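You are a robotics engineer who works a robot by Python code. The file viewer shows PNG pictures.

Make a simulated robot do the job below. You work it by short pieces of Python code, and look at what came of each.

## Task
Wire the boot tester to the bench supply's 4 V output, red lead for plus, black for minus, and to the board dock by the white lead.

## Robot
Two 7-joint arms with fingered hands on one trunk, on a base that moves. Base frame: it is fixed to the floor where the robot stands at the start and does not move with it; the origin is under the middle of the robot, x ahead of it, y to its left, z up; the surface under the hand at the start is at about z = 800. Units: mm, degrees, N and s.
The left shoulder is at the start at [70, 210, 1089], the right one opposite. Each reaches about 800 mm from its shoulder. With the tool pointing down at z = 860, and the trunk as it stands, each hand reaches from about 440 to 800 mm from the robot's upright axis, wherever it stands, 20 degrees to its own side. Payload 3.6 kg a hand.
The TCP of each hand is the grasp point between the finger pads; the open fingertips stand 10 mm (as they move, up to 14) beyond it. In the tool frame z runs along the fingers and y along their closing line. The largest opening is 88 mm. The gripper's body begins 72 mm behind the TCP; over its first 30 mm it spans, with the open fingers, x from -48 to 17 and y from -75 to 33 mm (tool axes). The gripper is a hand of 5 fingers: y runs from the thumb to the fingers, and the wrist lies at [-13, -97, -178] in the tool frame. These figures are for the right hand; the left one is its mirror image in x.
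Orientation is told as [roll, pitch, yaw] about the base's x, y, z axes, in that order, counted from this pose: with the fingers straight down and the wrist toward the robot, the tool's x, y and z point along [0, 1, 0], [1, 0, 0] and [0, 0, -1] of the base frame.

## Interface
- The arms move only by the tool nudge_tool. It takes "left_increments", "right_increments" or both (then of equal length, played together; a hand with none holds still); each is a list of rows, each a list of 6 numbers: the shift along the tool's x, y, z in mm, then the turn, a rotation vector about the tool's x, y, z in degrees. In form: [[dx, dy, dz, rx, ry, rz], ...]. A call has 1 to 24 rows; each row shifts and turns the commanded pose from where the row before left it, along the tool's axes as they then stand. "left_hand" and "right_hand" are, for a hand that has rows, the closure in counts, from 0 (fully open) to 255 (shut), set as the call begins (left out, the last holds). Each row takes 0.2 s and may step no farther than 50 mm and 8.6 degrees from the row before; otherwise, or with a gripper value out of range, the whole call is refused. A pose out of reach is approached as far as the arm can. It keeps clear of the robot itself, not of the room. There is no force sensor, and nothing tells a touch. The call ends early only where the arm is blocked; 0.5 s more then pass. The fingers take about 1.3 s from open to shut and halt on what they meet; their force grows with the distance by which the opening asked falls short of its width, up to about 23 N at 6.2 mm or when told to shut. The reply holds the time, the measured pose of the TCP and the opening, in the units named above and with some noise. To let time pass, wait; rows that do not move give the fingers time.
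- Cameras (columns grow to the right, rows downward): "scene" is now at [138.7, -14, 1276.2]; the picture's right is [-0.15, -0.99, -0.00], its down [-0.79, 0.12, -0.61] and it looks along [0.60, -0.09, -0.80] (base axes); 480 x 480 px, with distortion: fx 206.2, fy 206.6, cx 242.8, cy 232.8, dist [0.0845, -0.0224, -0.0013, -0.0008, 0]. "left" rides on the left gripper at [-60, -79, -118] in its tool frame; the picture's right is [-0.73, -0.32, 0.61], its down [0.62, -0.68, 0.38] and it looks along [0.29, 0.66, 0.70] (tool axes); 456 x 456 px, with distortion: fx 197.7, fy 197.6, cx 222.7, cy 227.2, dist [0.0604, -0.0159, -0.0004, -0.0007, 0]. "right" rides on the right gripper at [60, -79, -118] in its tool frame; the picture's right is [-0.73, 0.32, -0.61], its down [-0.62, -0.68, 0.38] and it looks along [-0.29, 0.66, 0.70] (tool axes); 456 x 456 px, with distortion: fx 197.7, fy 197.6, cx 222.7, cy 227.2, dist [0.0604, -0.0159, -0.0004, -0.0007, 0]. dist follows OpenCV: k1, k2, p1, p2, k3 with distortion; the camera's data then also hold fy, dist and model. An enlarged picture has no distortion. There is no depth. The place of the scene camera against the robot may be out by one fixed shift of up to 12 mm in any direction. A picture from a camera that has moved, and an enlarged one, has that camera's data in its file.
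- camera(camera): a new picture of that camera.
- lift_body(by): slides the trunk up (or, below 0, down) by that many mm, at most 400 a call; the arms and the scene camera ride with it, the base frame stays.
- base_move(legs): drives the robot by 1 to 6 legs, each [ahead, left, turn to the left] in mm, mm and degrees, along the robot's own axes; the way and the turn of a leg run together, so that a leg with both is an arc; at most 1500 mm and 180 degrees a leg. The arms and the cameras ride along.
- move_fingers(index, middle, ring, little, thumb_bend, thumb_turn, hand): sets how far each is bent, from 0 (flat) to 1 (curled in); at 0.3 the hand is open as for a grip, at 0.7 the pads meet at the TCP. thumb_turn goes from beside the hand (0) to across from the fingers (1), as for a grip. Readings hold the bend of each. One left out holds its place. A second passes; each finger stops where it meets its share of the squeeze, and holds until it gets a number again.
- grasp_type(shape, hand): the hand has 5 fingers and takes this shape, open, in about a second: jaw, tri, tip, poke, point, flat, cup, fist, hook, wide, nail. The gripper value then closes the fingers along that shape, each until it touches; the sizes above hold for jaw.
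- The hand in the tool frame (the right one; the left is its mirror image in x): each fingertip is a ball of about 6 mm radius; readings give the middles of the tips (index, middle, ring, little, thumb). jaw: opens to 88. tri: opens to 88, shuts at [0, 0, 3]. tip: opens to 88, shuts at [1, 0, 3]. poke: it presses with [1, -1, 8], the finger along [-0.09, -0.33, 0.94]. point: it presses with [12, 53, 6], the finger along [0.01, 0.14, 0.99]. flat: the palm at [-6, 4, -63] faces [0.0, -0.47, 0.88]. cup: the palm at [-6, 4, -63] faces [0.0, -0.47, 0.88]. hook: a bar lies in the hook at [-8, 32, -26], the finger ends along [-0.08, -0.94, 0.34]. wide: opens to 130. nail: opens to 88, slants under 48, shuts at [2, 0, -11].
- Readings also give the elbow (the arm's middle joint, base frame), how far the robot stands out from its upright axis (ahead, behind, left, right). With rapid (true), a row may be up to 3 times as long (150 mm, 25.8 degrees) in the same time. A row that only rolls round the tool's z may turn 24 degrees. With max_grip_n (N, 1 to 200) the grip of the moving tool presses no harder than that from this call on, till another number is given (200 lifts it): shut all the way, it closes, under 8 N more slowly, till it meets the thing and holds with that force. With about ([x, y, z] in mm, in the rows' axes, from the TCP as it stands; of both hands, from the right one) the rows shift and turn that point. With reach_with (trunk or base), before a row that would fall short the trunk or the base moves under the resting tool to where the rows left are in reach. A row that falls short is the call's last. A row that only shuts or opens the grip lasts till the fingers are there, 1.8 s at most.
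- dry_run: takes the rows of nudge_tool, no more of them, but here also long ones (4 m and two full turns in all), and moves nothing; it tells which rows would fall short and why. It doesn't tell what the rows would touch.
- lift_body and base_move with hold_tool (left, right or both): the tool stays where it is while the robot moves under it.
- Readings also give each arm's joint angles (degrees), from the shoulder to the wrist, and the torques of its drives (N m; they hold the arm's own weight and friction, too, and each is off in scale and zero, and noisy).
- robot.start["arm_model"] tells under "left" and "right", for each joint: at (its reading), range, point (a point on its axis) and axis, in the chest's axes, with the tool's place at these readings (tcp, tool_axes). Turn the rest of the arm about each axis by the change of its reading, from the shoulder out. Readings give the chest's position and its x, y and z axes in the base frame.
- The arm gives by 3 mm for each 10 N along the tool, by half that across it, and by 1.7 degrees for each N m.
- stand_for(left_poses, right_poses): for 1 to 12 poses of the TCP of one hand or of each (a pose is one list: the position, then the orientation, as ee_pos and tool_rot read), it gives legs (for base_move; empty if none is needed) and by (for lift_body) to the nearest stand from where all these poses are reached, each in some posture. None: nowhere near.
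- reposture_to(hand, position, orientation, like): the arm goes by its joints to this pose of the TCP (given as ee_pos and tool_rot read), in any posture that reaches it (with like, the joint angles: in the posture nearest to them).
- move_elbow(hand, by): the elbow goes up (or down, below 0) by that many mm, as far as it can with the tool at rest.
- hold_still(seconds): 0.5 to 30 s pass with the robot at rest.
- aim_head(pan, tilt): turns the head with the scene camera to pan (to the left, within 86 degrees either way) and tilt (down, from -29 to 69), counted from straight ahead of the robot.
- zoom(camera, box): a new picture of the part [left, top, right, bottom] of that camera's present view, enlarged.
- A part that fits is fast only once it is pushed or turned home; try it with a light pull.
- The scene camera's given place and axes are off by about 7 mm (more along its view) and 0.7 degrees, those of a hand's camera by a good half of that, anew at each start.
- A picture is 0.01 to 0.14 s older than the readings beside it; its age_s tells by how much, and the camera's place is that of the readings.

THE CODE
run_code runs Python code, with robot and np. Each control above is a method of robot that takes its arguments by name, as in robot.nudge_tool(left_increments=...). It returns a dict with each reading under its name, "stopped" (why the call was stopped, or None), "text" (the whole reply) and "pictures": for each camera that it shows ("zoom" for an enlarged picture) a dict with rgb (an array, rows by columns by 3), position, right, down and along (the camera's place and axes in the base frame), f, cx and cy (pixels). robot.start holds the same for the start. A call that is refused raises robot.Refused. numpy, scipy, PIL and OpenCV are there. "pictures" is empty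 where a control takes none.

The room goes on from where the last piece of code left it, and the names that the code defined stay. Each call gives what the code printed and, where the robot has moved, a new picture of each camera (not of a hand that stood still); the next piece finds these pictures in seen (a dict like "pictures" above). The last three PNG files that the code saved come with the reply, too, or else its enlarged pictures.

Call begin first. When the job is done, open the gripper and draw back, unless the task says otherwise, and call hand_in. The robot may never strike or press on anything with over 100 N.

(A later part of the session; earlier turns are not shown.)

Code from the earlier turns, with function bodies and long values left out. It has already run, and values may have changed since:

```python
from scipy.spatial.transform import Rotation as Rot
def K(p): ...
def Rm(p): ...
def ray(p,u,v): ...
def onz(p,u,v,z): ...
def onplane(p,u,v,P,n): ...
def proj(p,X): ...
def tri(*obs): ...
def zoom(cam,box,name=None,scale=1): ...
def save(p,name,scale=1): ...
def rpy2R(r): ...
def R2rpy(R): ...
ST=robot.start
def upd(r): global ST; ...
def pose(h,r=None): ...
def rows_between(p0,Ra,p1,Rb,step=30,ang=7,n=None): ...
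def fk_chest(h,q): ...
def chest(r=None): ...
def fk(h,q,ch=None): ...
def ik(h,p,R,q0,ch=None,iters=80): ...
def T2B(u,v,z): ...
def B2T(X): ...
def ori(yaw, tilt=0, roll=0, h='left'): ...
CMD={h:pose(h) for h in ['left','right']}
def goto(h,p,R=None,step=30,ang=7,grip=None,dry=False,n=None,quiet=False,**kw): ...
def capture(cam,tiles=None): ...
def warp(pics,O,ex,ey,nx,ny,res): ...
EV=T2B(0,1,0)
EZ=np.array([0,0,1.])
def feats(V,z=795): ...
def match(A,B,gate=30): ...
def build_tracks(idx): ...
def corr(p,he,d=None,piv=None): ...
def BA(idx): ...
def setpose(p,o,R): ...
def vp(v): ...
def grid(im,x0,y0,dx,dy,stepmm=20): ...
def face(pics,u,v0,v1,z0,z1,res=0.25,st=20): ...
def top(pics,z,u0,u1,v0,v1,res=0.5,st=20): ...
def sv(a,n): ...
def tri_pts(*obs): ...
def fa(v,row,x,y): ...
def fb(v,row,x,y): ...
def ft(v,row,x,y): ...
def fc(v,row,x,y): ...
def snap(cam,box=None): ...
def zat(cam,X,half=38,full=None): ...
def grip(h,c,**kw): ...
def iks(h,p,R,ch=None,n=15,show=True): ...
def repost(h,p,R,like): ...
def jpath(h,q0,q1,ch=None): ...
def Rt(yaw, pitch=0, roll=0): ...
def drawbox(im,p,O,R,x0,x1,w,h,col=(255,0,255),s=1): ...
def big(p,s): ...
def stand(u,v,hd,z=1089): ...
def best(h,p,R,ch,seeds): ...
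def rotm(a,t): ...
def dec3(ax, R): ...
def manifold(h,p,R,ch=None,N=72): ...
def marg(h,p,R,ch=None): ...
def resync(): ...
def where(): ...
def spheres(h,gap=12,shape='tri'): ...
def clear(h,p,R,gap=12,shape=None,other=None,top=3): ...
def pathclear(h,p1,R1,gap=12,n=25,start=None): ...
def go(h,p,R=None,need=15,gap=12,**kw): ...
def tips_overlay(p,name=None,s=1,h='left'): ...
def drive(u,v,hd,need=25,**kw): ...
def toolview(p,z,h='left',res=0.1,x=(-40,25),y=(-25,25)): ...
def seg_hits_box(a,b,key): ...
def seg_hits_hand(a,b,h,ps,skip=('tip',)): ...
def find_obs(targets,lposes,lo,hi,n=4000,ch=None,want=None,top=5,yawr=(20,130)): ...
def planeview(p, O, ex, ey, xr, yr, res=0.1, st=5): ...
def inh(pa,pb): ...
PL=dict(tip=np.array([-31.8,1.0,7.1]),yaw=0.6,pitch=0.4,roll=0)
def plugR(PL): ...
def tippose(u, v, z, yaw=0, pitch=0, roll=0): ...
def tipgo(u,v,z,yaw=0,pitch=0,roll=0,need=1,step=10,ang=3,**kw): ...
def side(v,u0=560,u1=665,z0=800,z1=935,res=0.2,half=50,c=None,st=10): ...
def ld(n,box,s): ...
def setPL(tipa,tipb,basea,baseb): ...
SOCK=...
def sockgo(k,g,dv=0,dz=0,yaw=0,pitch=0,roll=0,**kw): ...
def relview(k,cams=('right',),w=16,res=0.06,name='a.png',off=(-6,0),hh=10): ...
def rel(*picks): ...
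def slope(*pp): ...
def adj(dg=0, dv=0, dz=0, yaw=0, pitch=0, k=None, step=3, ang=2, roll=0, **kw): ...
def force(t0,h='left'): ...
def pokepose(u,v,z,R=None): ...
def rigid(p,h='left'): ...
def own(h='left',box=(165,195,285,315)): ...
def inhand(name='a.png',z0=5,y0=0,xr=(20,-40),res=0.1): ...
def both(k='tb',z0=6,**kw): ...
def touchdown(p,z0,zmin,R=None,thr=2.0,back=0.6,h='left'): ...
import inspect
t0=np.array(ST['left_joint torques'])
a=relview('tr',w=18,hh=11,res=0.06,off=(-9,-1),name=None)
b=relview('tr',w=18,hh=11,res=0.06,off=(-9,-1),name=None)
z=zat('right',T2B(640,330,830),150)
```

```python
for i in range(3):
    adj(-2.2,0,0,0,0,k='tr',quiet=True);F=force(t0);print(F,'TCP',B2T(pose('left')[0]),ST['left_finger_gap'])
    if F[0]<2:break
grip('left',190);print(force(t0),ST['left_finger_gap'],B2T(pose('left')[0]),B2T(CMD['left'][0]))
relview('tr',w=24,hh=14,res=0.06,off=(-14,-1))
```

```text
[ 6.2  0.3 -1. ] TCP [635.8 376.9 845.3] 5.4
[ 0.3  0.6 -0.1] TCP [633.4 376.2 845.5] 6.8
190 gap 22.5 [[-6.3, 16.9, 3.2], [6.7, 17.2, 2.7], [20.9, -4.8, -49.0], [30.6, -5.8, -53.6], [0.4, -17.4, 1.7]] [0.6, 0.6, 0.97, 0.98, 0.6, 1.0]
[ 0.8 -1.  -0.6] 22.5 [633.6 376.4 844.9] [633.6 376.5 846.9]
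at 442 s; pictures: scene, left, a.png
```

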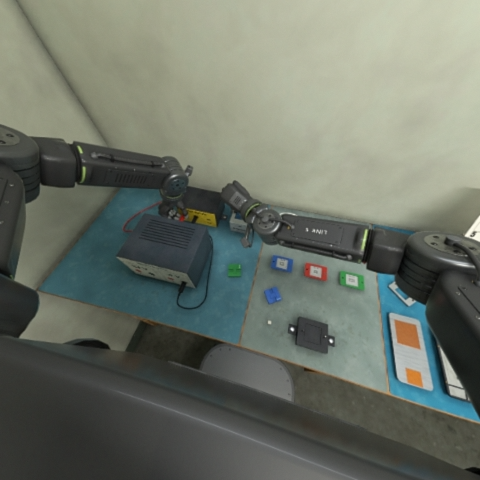

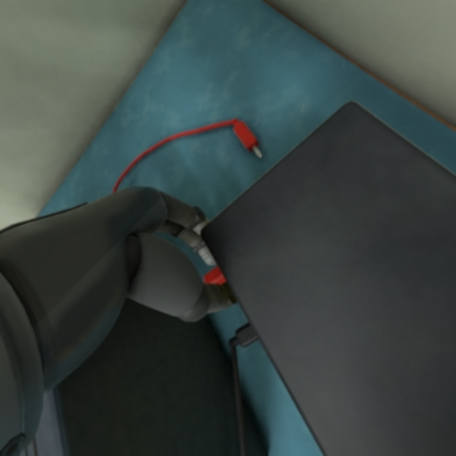

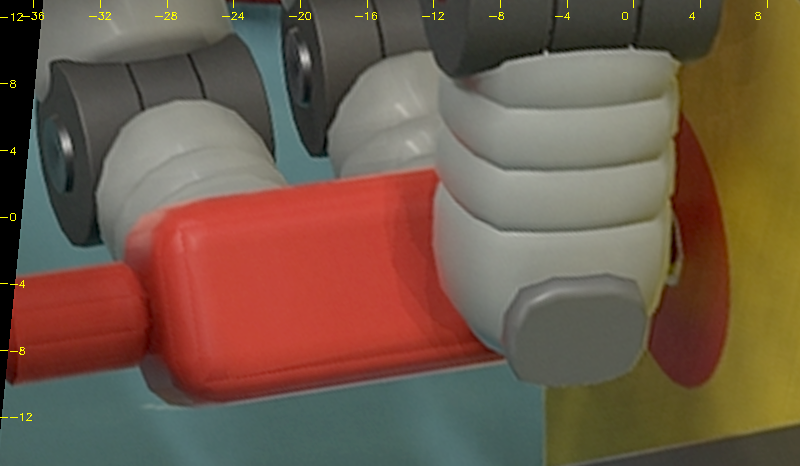

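```python
p,R=CMD['left'];q=p+T2B(-7.5,0,0)-T2B(0,0,0)+R[:,2]*2.5
print(clear('left',q,R,22))
go('left',q,R,need=0,gap=22,step=3)
grip('left',222);grip('left',246);print(force(t0))
relview('tr',w=24,hh=14,res=0.06,off=(-14,-1))
```

```text
[(7.6, 'supply', 'palm'), (7.9, 'tester', 'tip'), (30.8, 'table', 'tip')]
left at [628.1 376.  842.4] err [ 2.   0.3 -2.1] ang [ 0.1 -0.1  0.1] fk-cmd [-0.7  1.6 -1. ] gap 22.7 q [86.7, 48.8, -124.1, 85.7, 76.5, -65.7, 136.4] elb [ 411.8  465.4 1218.8]
222 gap 10.7 [[-6.6, 8.9, 2.7], [7.0, 9.1, 2.9], [20.6, -6.4, -51.3], [29.8, -5.9, -56.0], [0.0, -10.8, 1.8]] [0.68, 0.67, 0.99, 1.0, 0.65, 1.0]
246 gap 9.4 [[-7.2, 7.7, 2.2], [5.0, 9.1, 1.8], [20.2, -4.4, -54.9], [30.9, -4.8, -58.3], [0.1, -9.8, 1.8]] [0.7, 0.68, 1.0, 1.0, 0.65, 1.0]
[ 2.   1.4 -1. ]
at 445 s; pictures: scene, left, a.png
```

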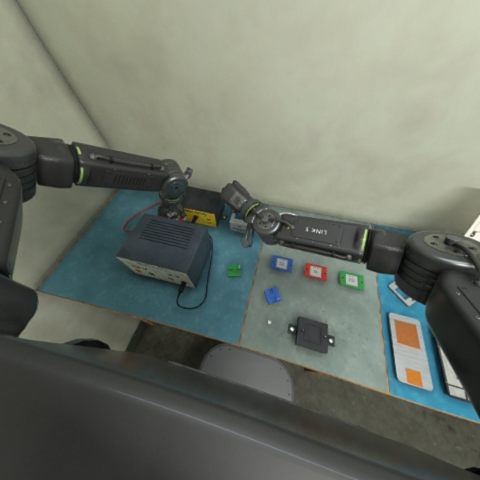

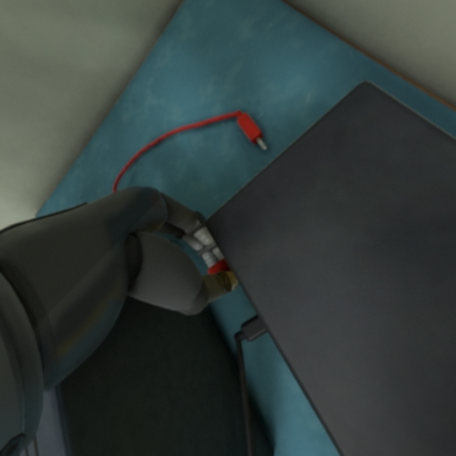

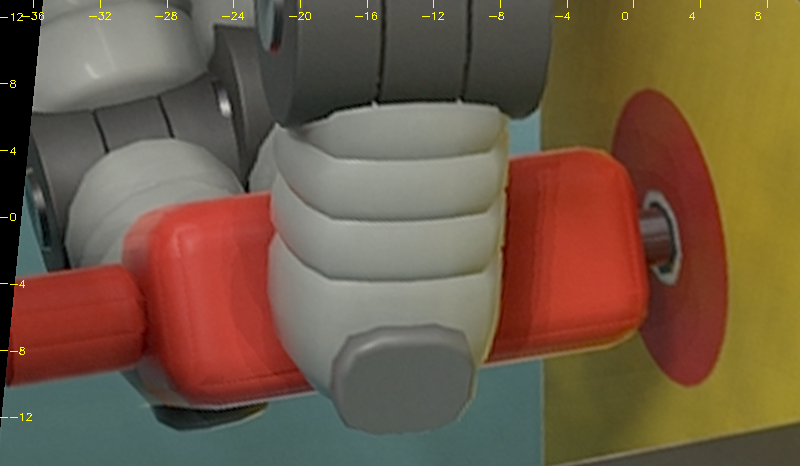

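```python
ims=[]
for i in range(5):
    adj(2.0,0,0,0,0,k='tr',quiet=True);F=force(t0);print(F,'TCP',B2T(pose('left')[0]),ST['left_finger_gap'])
    ims.append(relview('tr',w=14,hh=8,res=0.06,off=(-6,-1),name=None))
    if F[0]>15:break
while len(ims)<6: ims.append(ims[-1]*0)
sv(np.vstack([np.hstack(ims[:3]),np.hstack(ims[3:6])]),'a.png')
```

```text
[ 5.4  0.9 -0.9] TCP [627.4 375.3 842.3] 9.1
[ 7.7  1.1 -1.6] TCP [626.9 375.2 843.2] 8.5
[ 9.9 -0.2 -1.9] TCP [627.5 375.1 843.1] 8.5
[13.   0.2 -2.7] TCP [628.9 375.8 841.6] 8.5
[14.9  1.  -3.2] TCP [630.8 376.5 842.3] 8.4
at 448 s; pictures: scene, left, a.png
```

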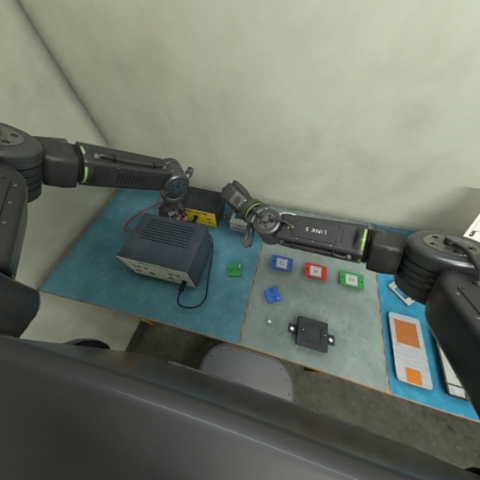

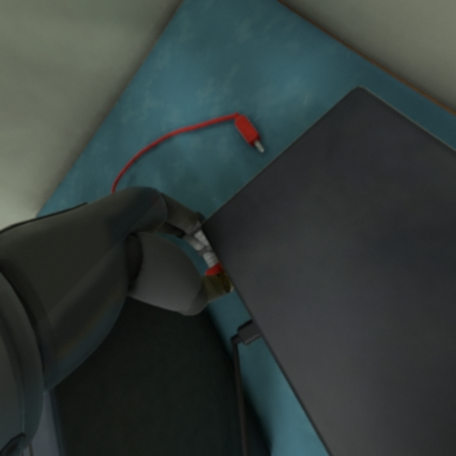

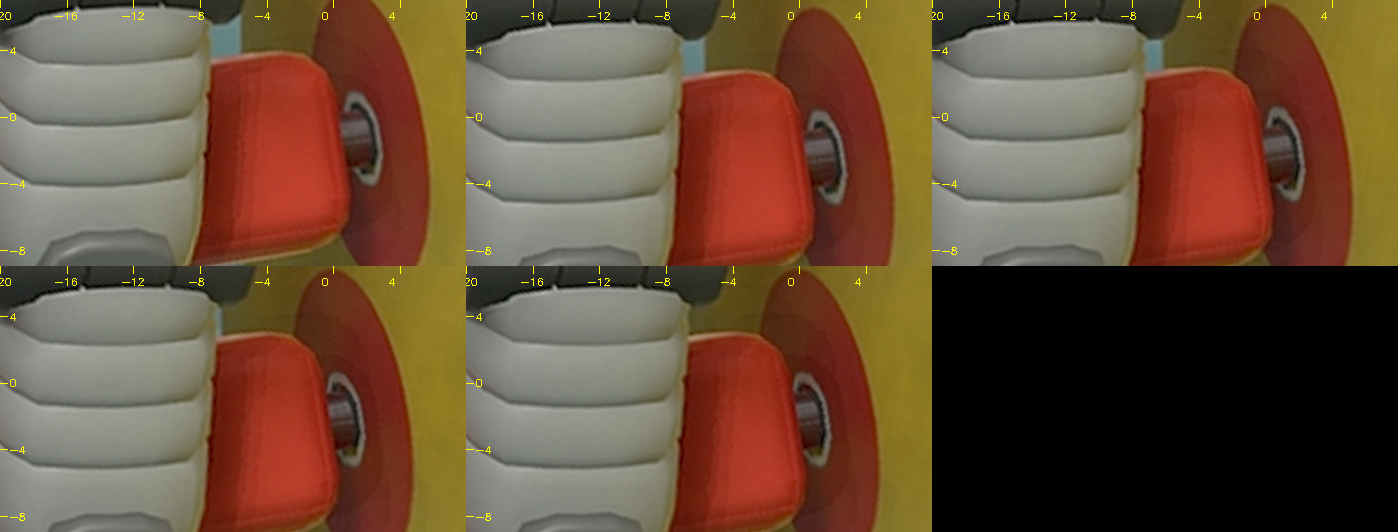

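```python
ims=[]
for i in range(3):
    adj(1.6,0,0.5,0,0,k='tr',quiet=True);F=force(t0);print(F,'TCP',B2T(pose('left')[0]),ST['left_finger_gap'])
    ims.append(relview('tr',w=14,hh=8,res=0.06,off=(-6,-1),name=None))
    if F[0]>19 or F[0]<11:break
sv(np.hstack(ims),'a.png')
```

```text
[15.5  1.2 -2.3] TCP [633.4 376.3 842.5] 8.0
[17.   1.6 -0.7] TCP [633.2 376.2 842.5] 7.9
[15.4  0.9  1. ] TCP [635.5 376.2 843.5] 8.5
at 450 s; pictures: scene, left, a.png
```

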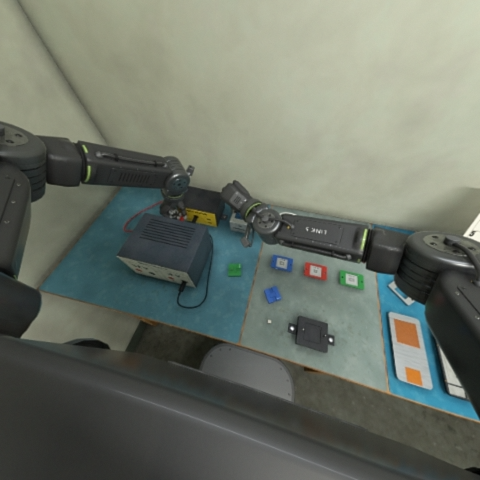

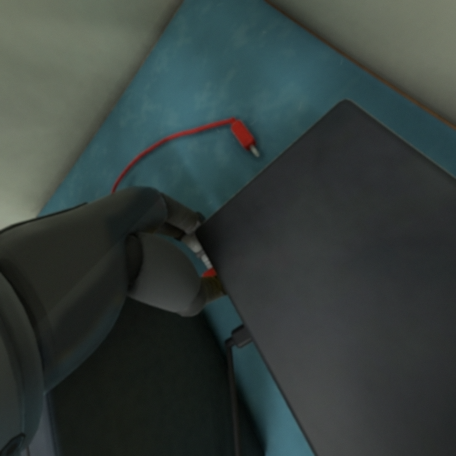

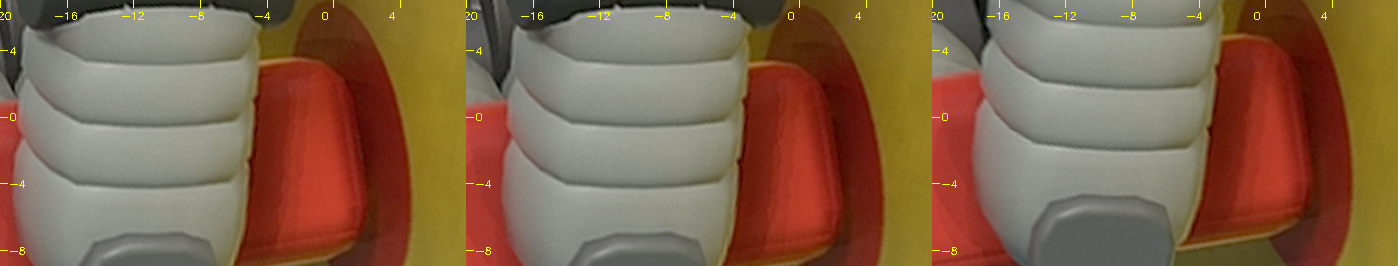

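```python
for i in range(6):
    adj(-2.2,0,-0.2,0,0,k='tr',quiet=True);F=force(t0);print(F,'TCP',B2T(pose('left')[0]),ST['left_finger_gap'])
    if F[0]<3.5:break
grip('left',190);print(force(t0),ST['left_finger_gap'],B2T(pose('left')[0]),B2T(CMD['left'][0]))
p,R=CMD['left'];q=p+T2B(-5,0,0)-T2B(0,0,0)
go('left',q,R,need=0,gap=22,step=3)
a=relview('tr',w=16,hh=12,res=0.05,off=(-7,-1),name=None);b=relview('tb',w=16,hh=12,res=0.05,off=(-7,-1),name=None);sv(np.hstack([a,b]),'a.png')
```

```text
[7.2 1.2 0.6] TCP [635.7 375.9 843.6] 8.9
[4.7 0.7 0.4] TCP [635.7 374.3 842.8] 9.0
[-0.3  1.   1.2] TCP [636.  374.9 843.1] 8.8
190 gap 21.2 [[-7.1, 16.8, 3.2], [7.1, 16.4, 3.0], [20.7, -6.3, -48.1], [30.2, -7.1, -53.5], [0.0, -17.9, 2.9]] [0.6, 0.6, 0.96, 0.98, 0.6, 1.0]
[ 1.1 -1.  -0.7] 21.2 [636.  375.4 843.4] [634.3 375.7 845.4]
Traceback (most recent call last):
  File "code143", line 6, in <module>
    go('left',q,R,need=0,gap=22,step=3)
    ~~^^^^^^^^^^^^^^^^^^^^^^^^^^^^^^^^^
  File "code30", line 33, in go
    if c[0]<need: raise Exception('clearance '+str(c))
                  ^^^^^^^^^^^^^^^^^^^^^^^^^^^^^^^^^^^^
Exception: clearance (-0.3, 'tester', 'tip', np.float64(0.0))
at 454 s; pictures: scene, left
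```

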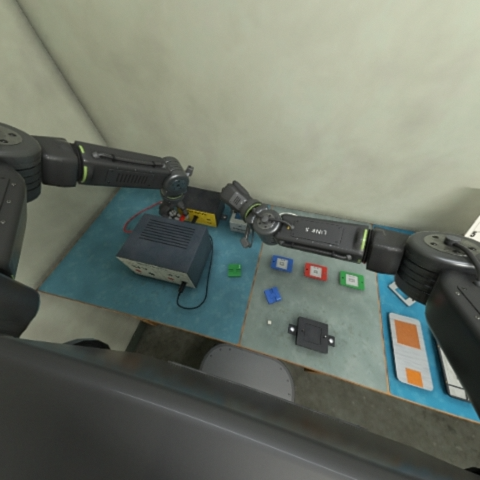

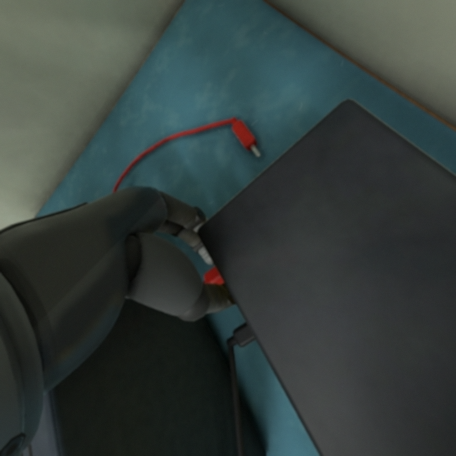

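```python
p,R=CMD['left'];q=p+T2B(-9,0,0)-T2B(0,0,0)
go('left',q,R,need=-1,gap=22,step=3)
a=relview('tr',w=16,hh=12,res=0.05,off=(-7,-1),name=None);b=relview('tb',w=16,hh=12,res=0.05,off=(-7,-1),name=None);sv(np.hstack([a,b]),'a.png')
```

```text
left at [626.  376.2 843.2] err [ 0.7  0.5 -2.2] ang [0.1 0.  0.2] fk-cmd [-1.2  0.4 -1.5] gap 21.7 q [86.3, 49.2, -123.4, 86.1, 76.0, -66.1, 136.4] elb [ 409.8  464.3 1216.7]
at 455 s; pictures: scene, left, a.png
```

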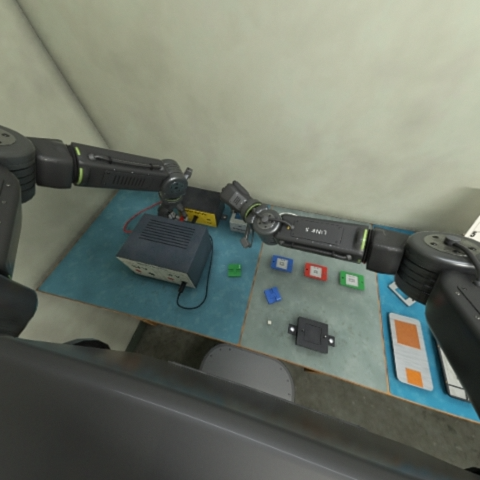

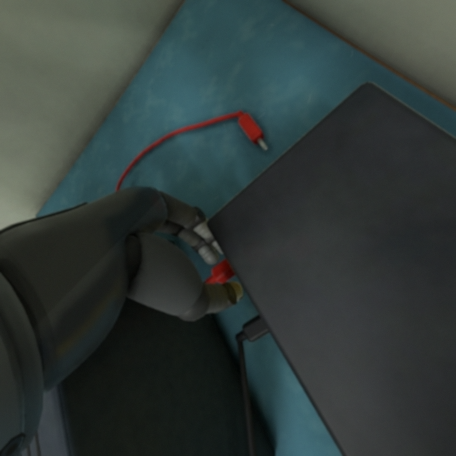

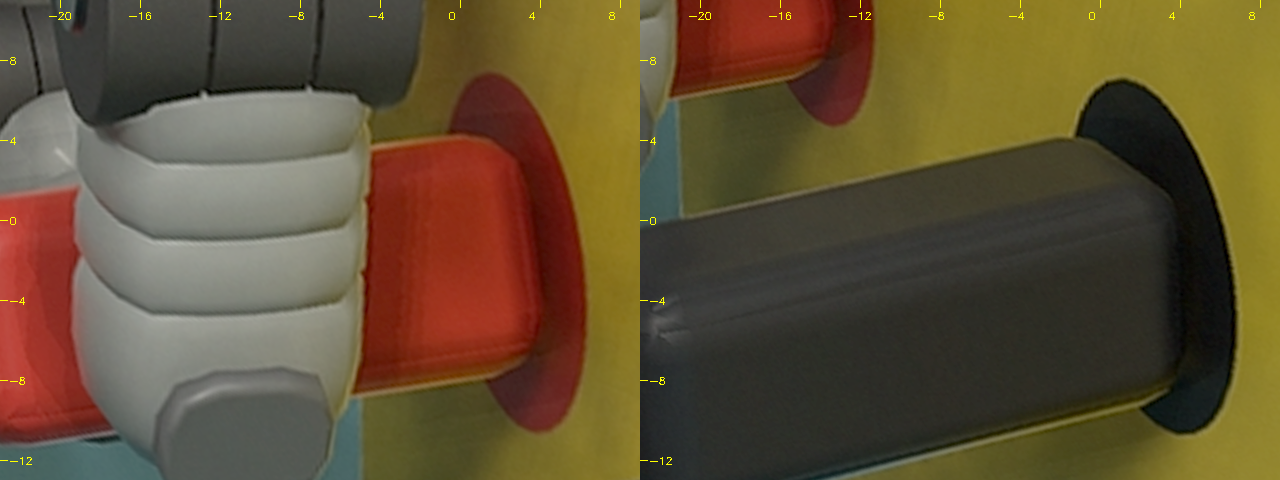

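```python
p,R=CMD['left']
q=p-R[:,2]*25
R2=Rot.from_rotvec(np.radians(6)*EV).as_matrix()@R
print(clear('left',q,R2,22))
go('left',q,R2,need=2,gap=22,step=5,ang=2);print(force(t0))
q=q-R[:,2]*100
print(clear('left',q,R2,22))
go('left',q,R2,need=2,gap=22,step=12,ang=2);print(force(t0))
z=zat('right',T2B(620,380,846),110);save(z,'b.png',1.5)
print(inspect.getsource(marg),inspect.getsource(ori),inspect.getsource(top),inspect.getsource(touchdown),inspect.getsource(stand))
```

```text
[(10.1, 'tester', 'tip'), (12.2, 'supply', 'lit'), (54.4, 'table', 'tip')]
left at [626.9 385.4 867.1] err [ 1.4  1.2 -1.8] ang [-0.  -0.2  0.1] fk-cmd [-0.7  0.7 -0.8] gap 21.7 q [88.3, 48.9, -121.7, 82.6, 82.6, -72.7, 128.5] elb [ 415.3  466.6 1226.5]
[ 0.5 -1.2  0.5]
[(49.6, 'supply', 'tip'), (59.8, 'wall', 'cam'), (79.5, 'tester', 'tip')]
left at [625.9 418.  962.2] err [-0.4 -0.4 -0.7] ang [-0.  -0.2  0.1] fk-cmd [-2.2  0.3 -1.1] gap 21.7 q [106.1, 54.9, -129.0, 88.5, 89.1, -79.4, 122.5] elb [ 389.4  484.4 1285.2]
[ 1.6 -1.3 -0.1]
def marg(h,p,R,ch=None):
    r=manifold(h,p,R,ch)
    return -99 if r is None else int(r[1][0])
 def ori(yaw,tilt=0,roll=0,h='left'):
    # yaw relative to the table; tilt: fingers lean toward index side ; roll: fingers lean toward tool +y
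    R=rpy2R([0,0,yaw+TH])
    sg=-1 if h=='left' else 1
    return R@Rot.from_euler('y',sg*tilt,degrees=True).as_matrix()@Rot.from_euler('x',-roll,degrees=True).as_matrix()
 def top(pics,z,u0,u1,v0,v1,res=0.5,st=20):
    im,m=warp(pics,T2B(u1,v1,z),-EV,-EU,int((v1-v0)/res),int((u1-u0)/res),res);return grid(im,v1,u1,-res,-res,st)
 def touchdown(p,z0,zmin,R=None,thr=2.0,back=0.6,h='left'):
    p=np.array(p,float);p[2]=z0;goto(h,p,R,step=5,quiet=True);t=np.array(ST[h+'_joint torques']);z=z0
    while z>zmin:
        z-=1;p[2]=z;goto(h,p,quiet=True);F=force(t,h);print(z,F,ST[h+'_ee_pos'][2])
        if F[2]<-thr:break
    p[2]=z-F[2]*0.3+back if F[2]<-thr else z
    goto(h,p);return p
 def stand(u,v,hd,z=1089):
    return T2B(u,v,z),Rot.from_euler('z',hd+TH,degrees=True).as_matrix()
at 459 s; pictures: scene, left, b.png
```

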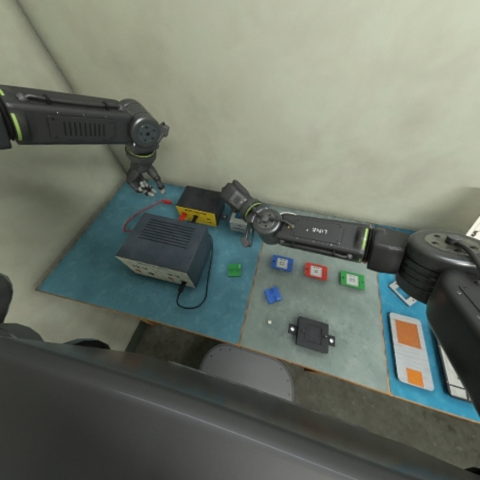

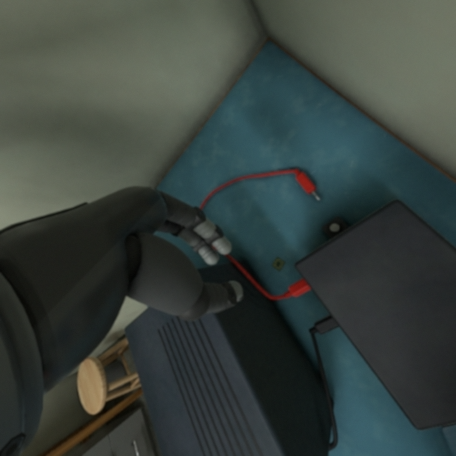

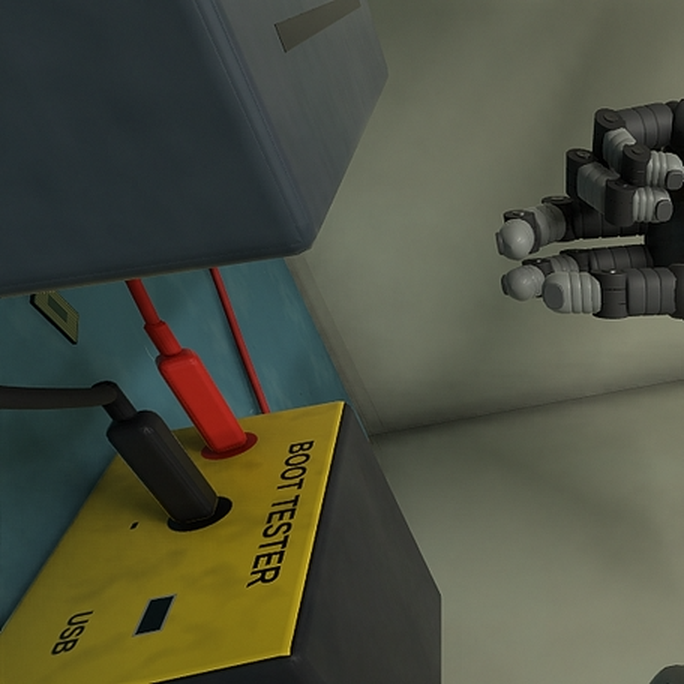

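```python
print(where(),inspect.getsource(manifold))
PL.update(tip=np.array([-30.3,0,5.]),yaw=0)
def sp(k,g,dv=0,dz=0,yaw=0,pitch=0,roll=0):
    u,v,z,y=SOCK[k];X=B2T(T2B(u,v,z)+Rt(y)@np.array([-g,dv,dz]));return tippose(*X,y+yaw,pitch,roll)
poses={'pick':(T2B(712,480,811),ori(-25)),'hi':(T2B(610,400,1080),ori(60)),'mid':tippose(480,360,1020,10,0,-30),'edge':tippose(400,350,950,20,0,-45),'low':tippose(405,335,880,15,0,-55),'pre':sp('sr',4,roll=-55),'in':sp('sr',-14,roll=-55)}
for k,(p,R) in poses.items():print(k,B2T(p),clear('left',p,R,10))
for s in [(123,41,0,1249),(123,41,0,1342),(65,41,0,1249),(65,41,0,1342),(65,-20,0,1249),(65,-60,0,1249),(65,-60,0,1342),(20,0,0,1249),(20,-60,0,1249),(65,-60,0,1150),(65,0,0,1150)]:
    print(s,{k:marg('left',p,R,stand(*s)) for k,(p,R) in poses.items()})
```

```text
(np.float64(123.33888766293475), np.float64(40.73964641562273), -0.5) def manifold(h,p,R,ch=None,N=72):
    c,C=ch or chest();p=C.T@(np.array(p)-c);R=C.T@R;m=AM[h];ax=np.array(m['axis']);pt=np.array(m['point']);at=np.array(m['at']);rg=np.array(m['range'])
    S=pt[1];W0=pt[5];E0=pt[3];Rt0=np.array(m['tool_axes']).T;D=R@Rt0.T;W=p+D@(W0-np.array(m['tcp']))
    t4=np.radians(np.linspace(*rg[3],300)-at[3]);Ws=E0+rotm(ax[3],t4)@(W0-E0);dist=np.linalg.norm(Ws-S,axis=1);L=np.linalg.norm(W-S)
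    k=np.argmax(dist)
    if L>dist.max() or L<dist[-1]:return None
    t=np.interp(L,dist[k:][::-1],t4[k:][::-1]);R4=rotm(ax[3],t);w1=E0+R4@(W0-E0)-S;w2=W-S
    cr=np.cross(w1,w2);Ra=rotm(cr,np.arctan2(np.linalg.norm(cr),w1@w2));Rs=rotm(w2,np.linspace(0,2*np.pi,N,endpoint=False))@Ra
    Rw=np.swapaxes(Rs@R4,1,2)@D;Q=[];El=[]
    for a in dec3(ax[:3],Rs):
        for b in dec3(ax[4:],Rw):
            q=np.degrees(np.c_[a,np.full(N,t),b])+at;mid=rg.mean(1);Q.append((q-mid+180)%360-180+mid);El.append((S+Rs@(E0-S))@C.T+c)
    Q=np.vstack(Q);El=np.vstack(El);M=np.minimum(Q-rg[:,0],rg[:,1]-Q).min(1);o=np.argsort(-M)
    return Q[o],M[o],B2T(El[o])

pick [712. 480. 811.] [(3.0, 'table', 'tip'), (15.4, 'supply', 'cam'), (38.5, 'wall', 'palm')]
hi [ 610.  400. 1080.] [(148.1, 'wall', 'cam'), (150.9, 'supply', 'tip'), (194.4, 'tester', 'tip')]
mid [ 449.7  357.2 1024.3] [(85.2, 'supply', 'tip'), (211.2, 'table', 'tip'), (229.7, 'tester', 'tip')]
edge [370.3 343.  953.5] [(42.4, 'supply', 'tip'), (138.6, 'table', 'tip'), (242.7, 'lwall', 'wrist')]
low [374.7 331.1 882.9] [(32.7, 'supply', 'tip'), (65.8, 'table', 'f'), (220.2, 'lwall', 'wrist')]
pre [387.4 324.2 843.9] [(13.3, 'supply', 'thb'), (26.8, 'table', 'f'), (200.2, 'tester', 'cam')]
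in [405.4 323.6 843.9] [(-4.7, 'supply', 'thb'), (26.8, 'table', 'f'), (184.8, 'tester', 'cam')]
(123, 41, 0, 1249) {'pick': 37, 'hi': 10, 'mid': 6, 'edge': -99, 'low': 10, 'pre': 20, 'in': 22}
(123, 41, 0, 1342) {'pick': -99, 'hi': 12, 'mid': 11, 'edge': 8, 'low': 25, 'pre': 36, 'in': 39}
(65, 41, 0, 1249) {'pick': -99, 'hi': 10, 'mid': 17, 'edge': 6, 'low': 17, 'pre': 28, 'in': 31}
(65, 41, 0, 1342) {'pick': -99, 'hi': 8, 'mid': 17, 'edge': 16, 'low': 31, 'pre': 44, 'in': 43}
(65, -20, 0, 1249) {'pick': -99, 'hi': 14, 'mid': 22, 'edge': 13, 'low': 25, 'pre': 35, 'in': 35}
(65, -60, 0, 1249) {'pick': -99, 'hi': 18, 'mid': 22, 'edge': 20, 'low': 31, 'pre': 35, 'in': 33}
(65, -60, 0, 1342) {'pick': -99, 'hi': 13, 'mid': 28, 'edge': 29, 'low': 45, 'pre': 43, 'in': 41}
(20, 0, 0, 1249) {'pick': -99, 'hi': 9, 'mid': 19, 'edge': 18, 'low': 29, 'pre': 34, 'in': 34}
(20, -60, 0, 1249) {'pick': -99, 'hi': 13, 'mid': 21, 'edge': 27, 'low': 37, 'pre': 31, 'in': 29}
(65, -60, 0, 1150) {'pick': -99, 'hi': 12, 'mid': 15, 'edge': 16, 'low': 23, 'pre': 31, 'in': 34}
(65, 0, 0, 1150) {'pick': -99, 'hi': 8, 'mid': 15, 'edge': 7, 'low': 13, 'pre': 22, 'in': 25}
at 459 s; pictures: none, as the robot has not moved
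```

```python
z=zat('scene',T2B(421,345,860),80);save(z,'b.png',1.8)
R=Rt(-1.8);O=T2B(421.6,319,841)
sv(planeview(z,O,R[:,1],EZ,(140,-90),(95,-45),0.25,20),'a.png')
for tl in (0,4,6,8,10):
  for rl in (-45,-55,-65):
    PL.update(tip=np.array([-30.3,0,5.]),yaw=0,pitch=0)
    p,Rr=sp('sr',-14,roll=rl);Rr2=Rr@Rot.from_euler('y',-tl,degrees=True).as_matrix()
    print(tl,rl,clear('left',p,Rr2,10),B2T(-Rr2[:,2]))
```

```text
0 -45 [(-4.5, 'supply', 'thb'), (29.6, 'table', 'tip'), (189.8, 'tester', 'cam')] [0.  0.7 0.7]
0 -55 [(-4.7, 'supply', 'thb'), (26.8, 'table', 'f'), (184.8, 'tester', 'cam')] [0.  0.8 0.6]
0 -65 [(-4.7, 'supply', 'thb'), (18.9, 'table', 'f'), (177.9, 'tester', 'cam')] [0.  0.9 0.4]
4 -45 [(-0.4, 'supply', 'f'), (29.3, 'table', 'tip'), (198.9, 'tester', 'cam')] [-0.   0.7  0.7]
4 -55 [(-0.4, 'supply', 'f'), (26.5, 'table', 'f'), (193.7, 'tester', 'cam')] [-0.   0.8  0.6]
4 -65 [(-0.4, 'supply', 'f'), (18.6, 'table', 'f'), (186.7, 'tester', 'cam')] [-0.   0.9  0.4]
6 -45 [(0.0, 'supply', 'tip'), (29.1, 'table', 'tip'), (203.4, 'tester', 'cam')] [-0.1  0.7  0.7]
6 -55 [(0.0, 'supply', 'tip'), (26.4, 'table', 'f'), (198.1, 'tester', 'cam')] [-0.1  0.8  0.6]
6 -65 [(0.0, 'supply', 'tip'), (18.5, 'table', 'f'), (191.2, 'tester', 'cam')] [-0.1  0.9  0.4]
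8 -45 [(-0.0, 'supply', 'tip'), (29.0, 'table', 'tip'), (208.0, 'tester', 'cam')] [-0.1  0.7  0.7]
8 -55 [(-0.0, 'supply', 'tip'), (26.2, 'table', 'f'), (202.6, 'tester', 'cam')] [-0.1  0.8  0.6]
8 -65 [(-0.0, 'supply', 'tip'), (18.3, 'table', 'f'), (192.7, 'lwall', 'wrist')] [-0.1  0.9  0.4]
10 -45 [(-0.1, 'supply', 'tip'), (28.8, 'table', 'tip'), (212.6, 'tester', 'cam')] [-0.2  0.7  0.7]
10 -55 [(-0.1, 'supply', 'tip'), (26.0, 'table', 'f'), (207.1, 'tester', 'cam')] [-0.1  0.8  0.6]
10 -65 [(-0.1, 'supply', 'tip'), (18.1, 'table', 'f'), (193.8, 'lwall', 'wrist')] [-0.1  0.9  0.4]
at 459 s; pictures: b.png, a.png
```

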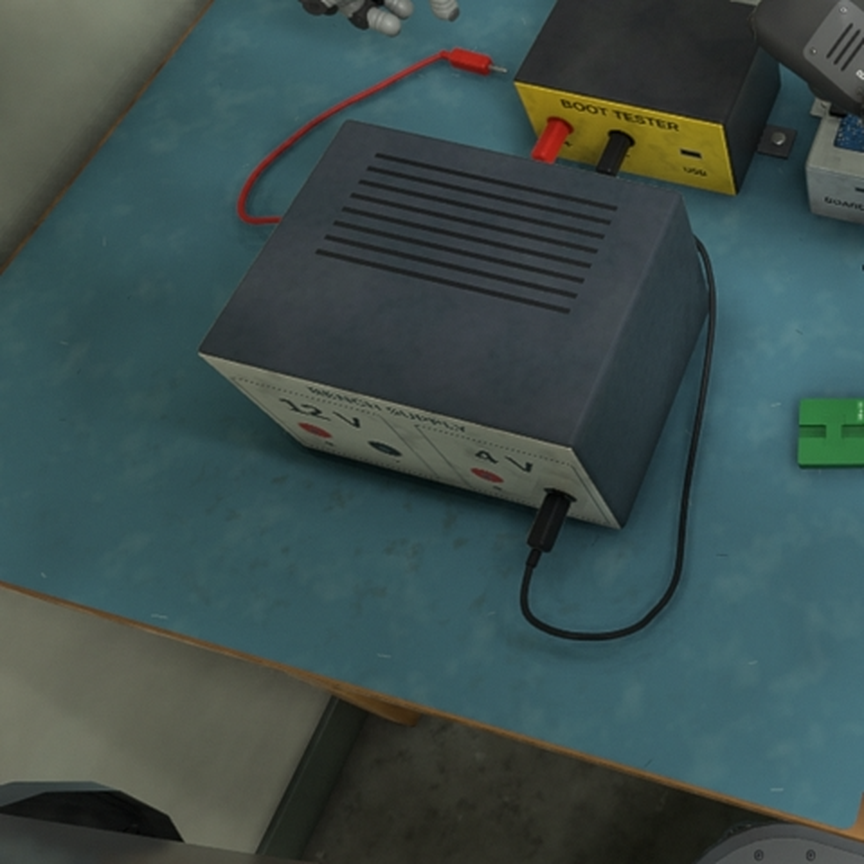

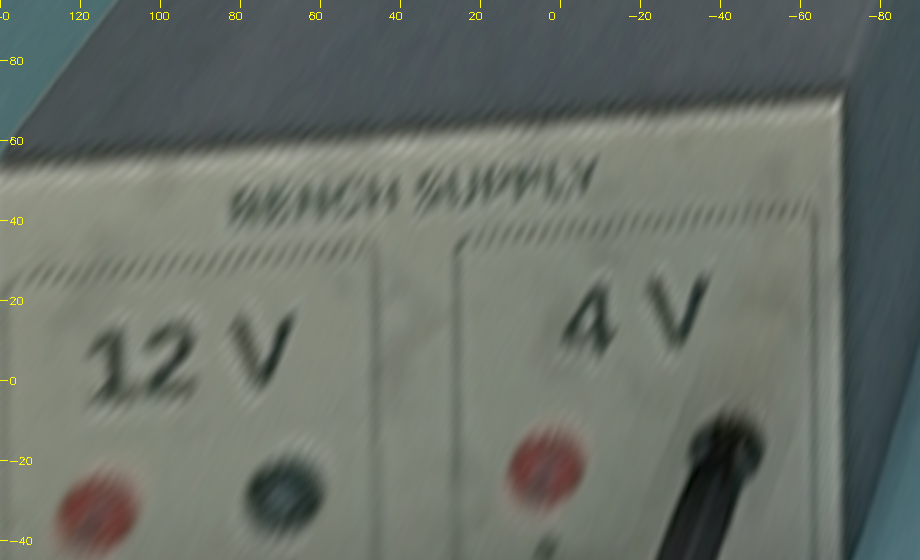

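```python
go('left',T2B(650,450,985),ori(40),need=20,gap=25,step=25,ang=7,grip=175)
go('left',T2B(705,478,905),ori(-25,4),need=15,gap=25,step=20,ang=7)
z=zat('left',T2B(710,475,805),55);save(z,'b.png',1.3)
sv(top([z],804.5,670,750,430,530,0.12,10),'a.png')
```

```text
left at [649.9 448.4 985.3] err [-0.1 -1.6  0.3] ang [-0.1  0.   0. ] fk-cmd [-0.6  0.1  0.4] gap 25.7 q [105.5, 69.3, -124.2, 105.7, 50.0, -64.9, 91.1] elb [ 322.3  530.6 1264.2]
left at [705.6 477.4 904.1] err [ 0.6 -0.6 -0.9] ang [-0.   0.  -0.1] fk-cmd [-0.6 -0.2  0.1] gap 25.7 q [77.3, 61.7, -103.2, 61.1, 128.1, -37.0, -45.2] elb [ 358.7  507.5 1201.7]
at 464 s; pictures: scene, left, b.png, a.png
```

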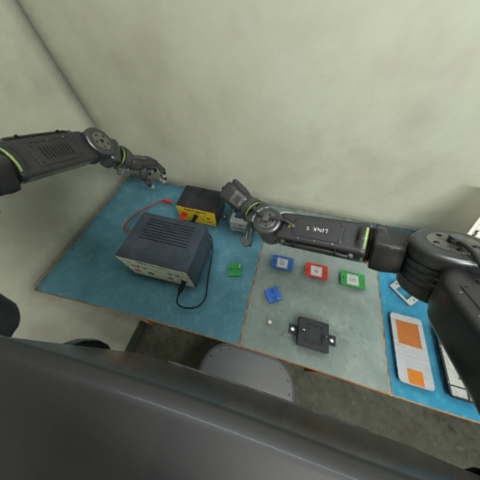

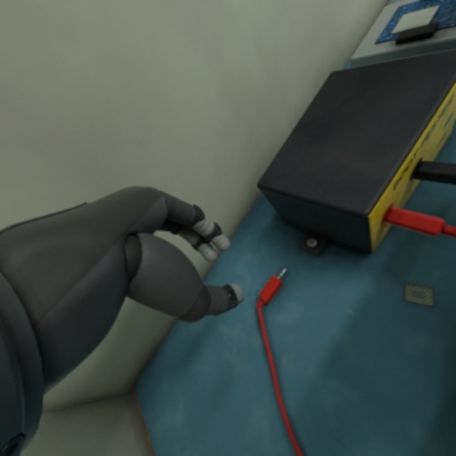

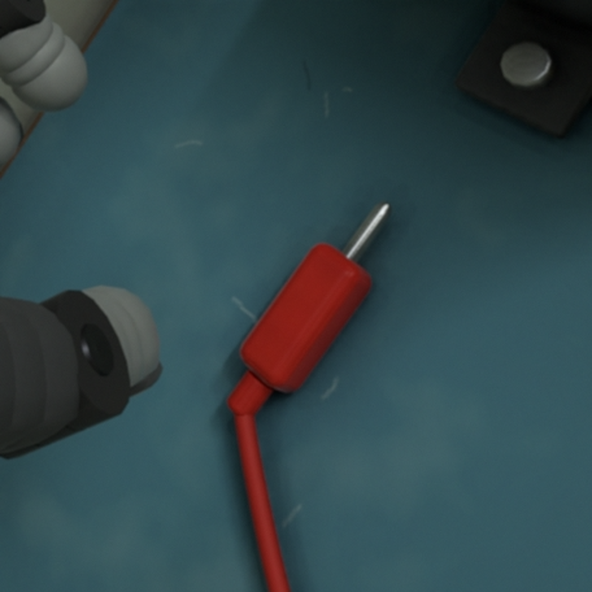

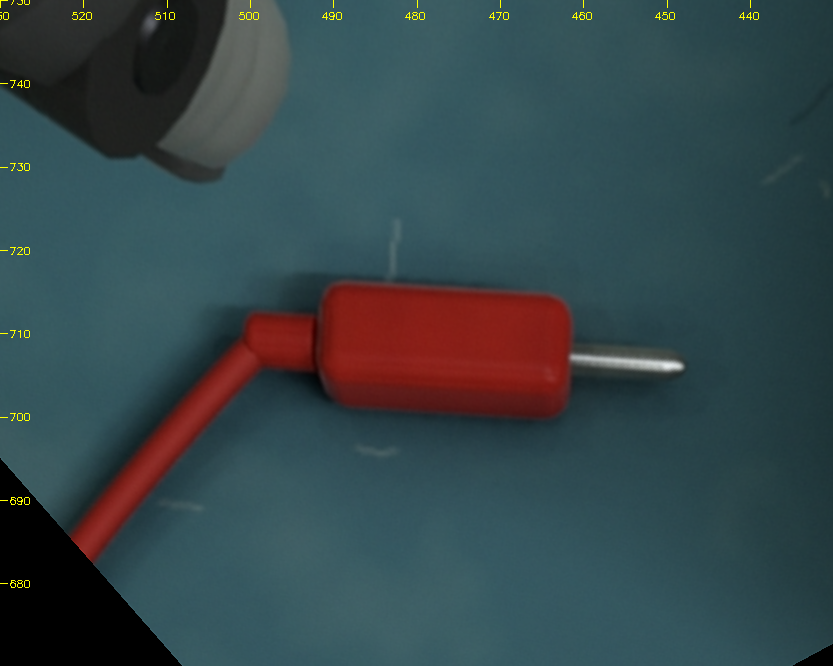

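```python
go('left',T2B(708,479.5,836),ori(-3.4,4),need=10,gap=25,step=12,ang=4)
z=zat('left',T2B(708,475,808),45)
tp,R=pose('left')
im=top([z],804.5,680,740,440,520,0.1,10);sv(im,'a.png')
print(B2T(tp),ST['left_fingertips'])
print(marg('left',T2B(708,479.5,811),ori(-3.4,4)),clear('left',T2B(708,479.5,811),ori(-3.4,4),25))
```

```text
left at [707.9 479.7 835.8] err [-0.1  0.2 -0.2] ang [-0.2 -0.1 -0.2] fk-cmd [-1.3 -0.2 -0.3] gap 25.7 q [76.5, 57.2, -117.6, 62.5, 116.1, -15.3, -10.6] elb [ 376.4  496.4 1185.1]
[707.9 479.7 835.8] [[-6.9, 20.2, 3.7], [7.6, 19.1, 3.2], [20.9, -5.4, -46.7], [31.0, -7.0, -52.1], [-0.2, -20.3, 3.2]]
54 [(2.5, 'table', 'tip'), (24.3, 'supply', 'cam'), (39.0, 'wall', 'f')]
at 466 s; pictures: scene, left, a.png
```

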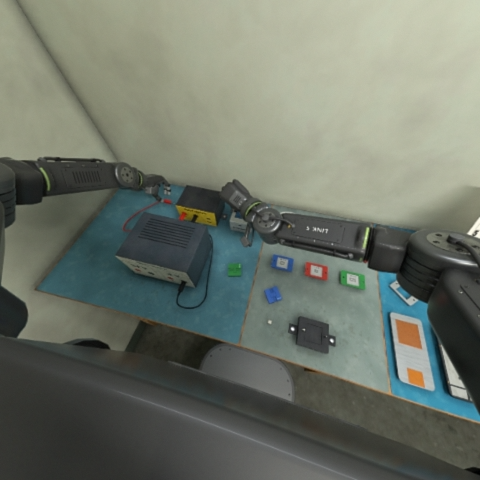

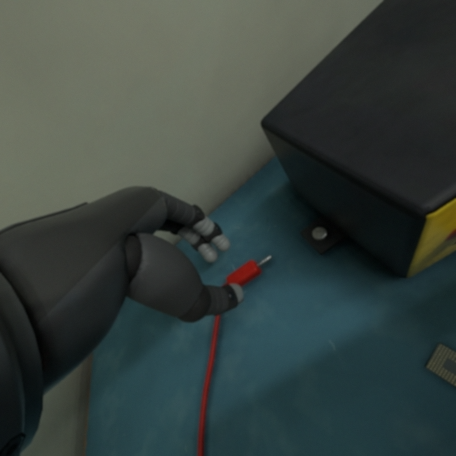

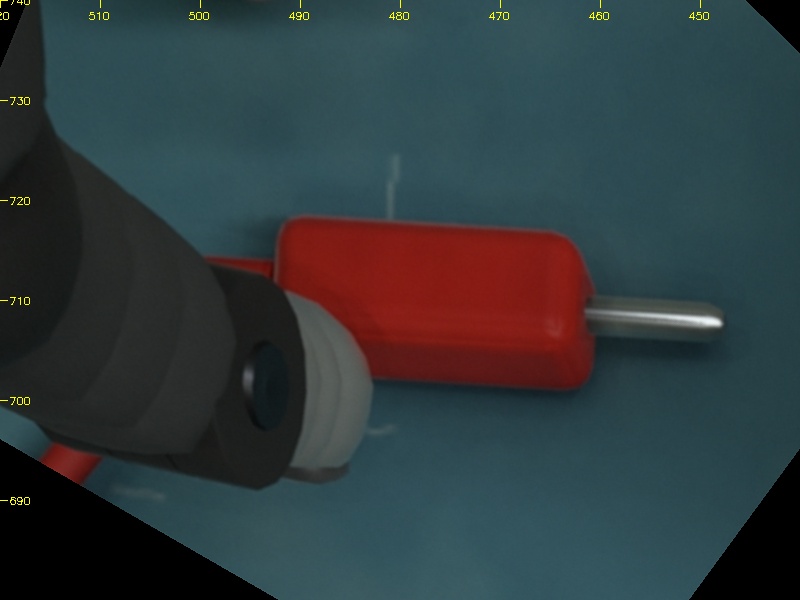

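```python
p=touchdown(T2B(709.3,479,0),816,807,ori(-3.2,4))
tp,R=pose('left');o=rigid(zat('left',tp+R@np.array([-12,0,6]),45))
sv(planeview(o,tp+R[:,2]*6,R[:,0],R[:,1],(25,-40),(22,-22),0.08,5),'c.png')
```

```text
815 [ 0.6 -0.1 -0.4] 814.0
814 [ 0.2 -0.4 -0. ] 813.2
813 [-1.  -0.1  0.6] 812.4
812 [-0.4 -0.4  0.2] 811.0
811 [-0.9 -0.1  0. ] 810.5
810 [-0.6  0.2 -1.1] 810.7
809 [-1.3 -0.3 -2. ] 810.6
left at [710.  479.1 810.5] err [0.7 0.1 0.3] ang [-0.1 -0.4 -0.2] fk-cmd [-1.4  0.   0.9] gap 27.5 q [69.3, 54.6, -110.8, 56.8, 119.9, -15.4, -17.3] elb [ 375.6  483.3 1160.9]
at 472 s; pictures: scene, left, c.png
```

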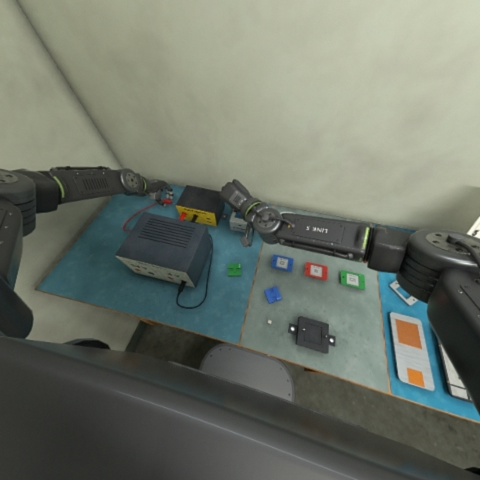

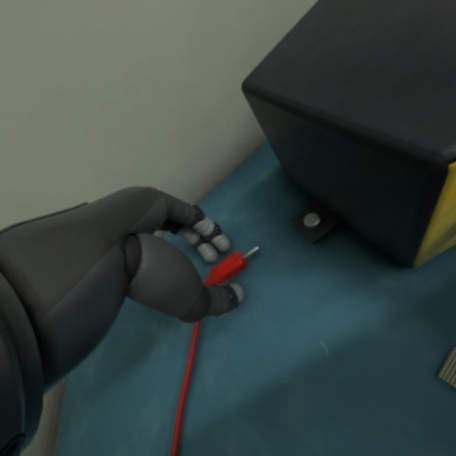

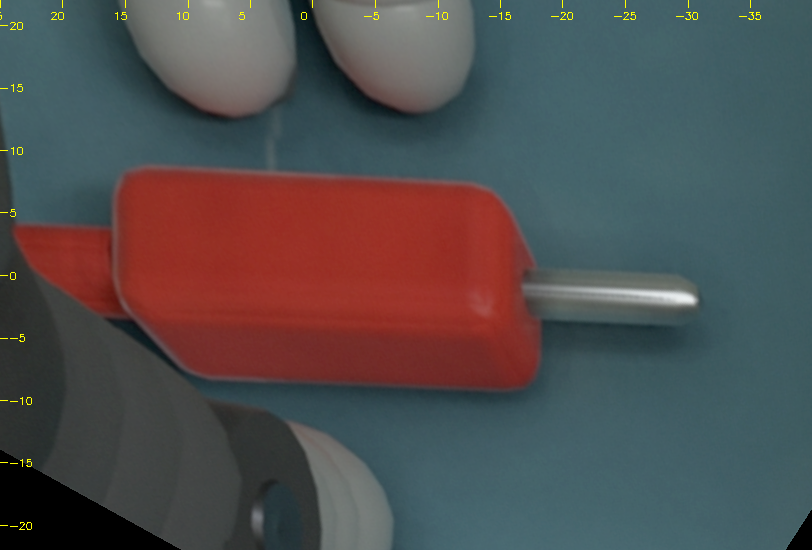

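```python
grip('left',222);grip('left',243)
def ownv(z0=6,name='c.png',xr=(25,-40)):
    tp,R=pose('left');o=rigid(zat('left',tp+R@np.array([-12,0,z0]),45))
    im=planeview(o,tp+R[:,2]*z0,R[:,0],R[:,1],xr,(16,-16),0.08,5)
    if name:sv(im,name)
    return im
a=ownv(name=None)
p,R=CMD['left'];goto('left',p+[0,0,20],step=5)
b=ownv(name=None);sv(np.vstack([a,b]),'c.png');print(ST['left_fingertips'])
```

```text
222 gap 16.3 [[-6.9, 9.9, 2.2], [8.2, 11.1, 1.7], [20.1, -6.0, -48.3], [30.2, -7.2, -52.6], [0.0, -8.0, 0.8]] [0.67, 0.67, 0.97, 0.98, 0.64, 1.0]
243 gap 11.6 [[-7.7, 9.6, 3.1], [6.6, 11.1, 2.8], [19.4, -6.3, -52.5], [29.8, -7.3, -57.3], [0.0, -8.0, 0.8]] [0.67, 0.66, 1.0, 1.0, 0.65, 1.0]
left at [709.3 480.2 829.4] err [ 0.   1.2 -0.8] ang [-0.1 -0.2 -0.4] fk-cmd [-1.   1.7 -0.6] gap 11.7 q [76.6, 56.0, -119.5, 61.0, 121.4, -14.3, -14.6] elb [ 379.2  488.8 1182.9]
[[-6.4, 10.4, 3.7], [6.6, 11.1, 2.8], [21.7, -3.6, -55.1], [30.9, -5.2, -58.9], [-0.7, -9.0, 1.2]]
at 475 s; pictures: scene, left, c.png
```

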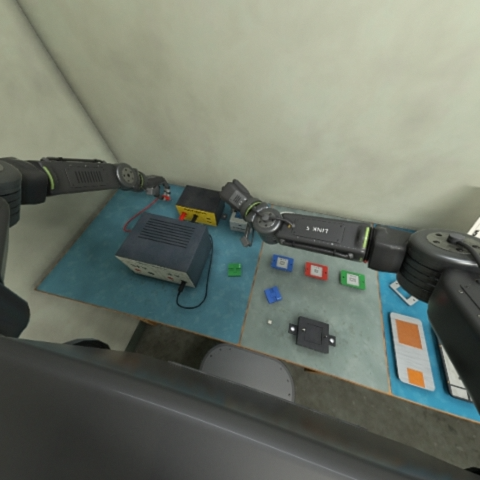

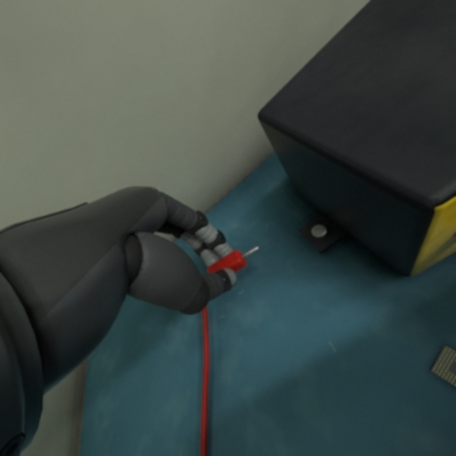

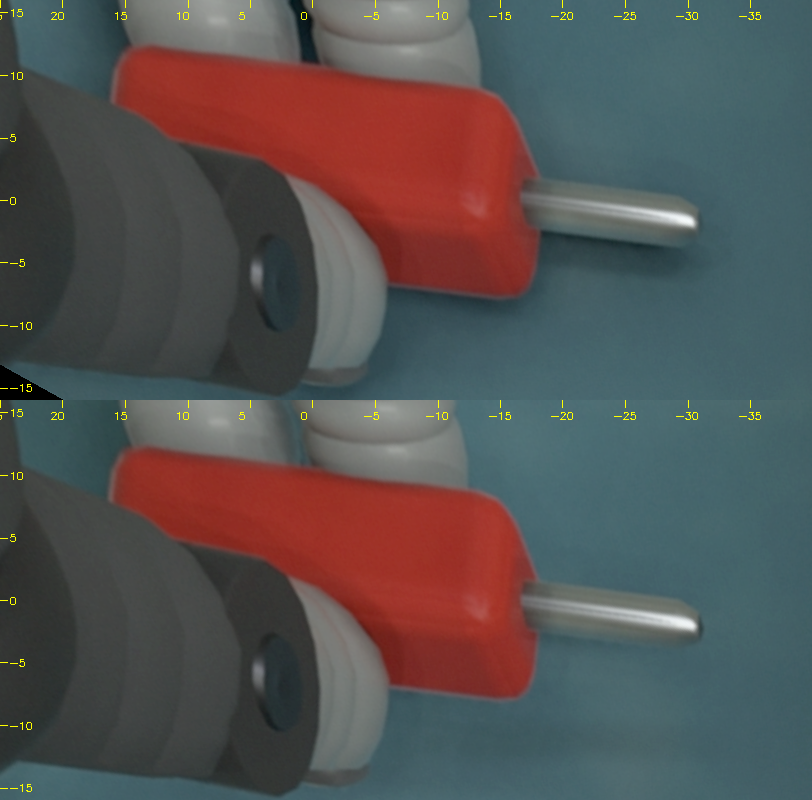

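```python
grip('left',250);a=ownv(name=None)
r=upd(robot.hold_still(seconds=1));print(ST['left_finger_gap'],ST['left_fingertips'])
b=ownv(name=None);sv(np.vstack([a,b]),'c.png')
z=zat('right',pose('left')[0],50);save(z,'b.png',1.3)
```

```text
250 gap 11.7 [[-6.4, 10.4, 3.7], [6.6, 11.1, 2.8], [21.7, -3.6, -55.1], [30.9, -5.2, -58.9], [-0.7, -9.0, 1.2]] [0.67, 0.66, 1.0, 1.0, 0.65, 1.0]
11.7 [[-6.4, 10.4, 3.7], [6.6, 11.1, 2.8], [21.7, -3.6, -55.1], [30.9, -5.2, -58.9], [-0.7, -9.0, 1.2]]
at 476 s; pictures: scene, c.png, b.png
```

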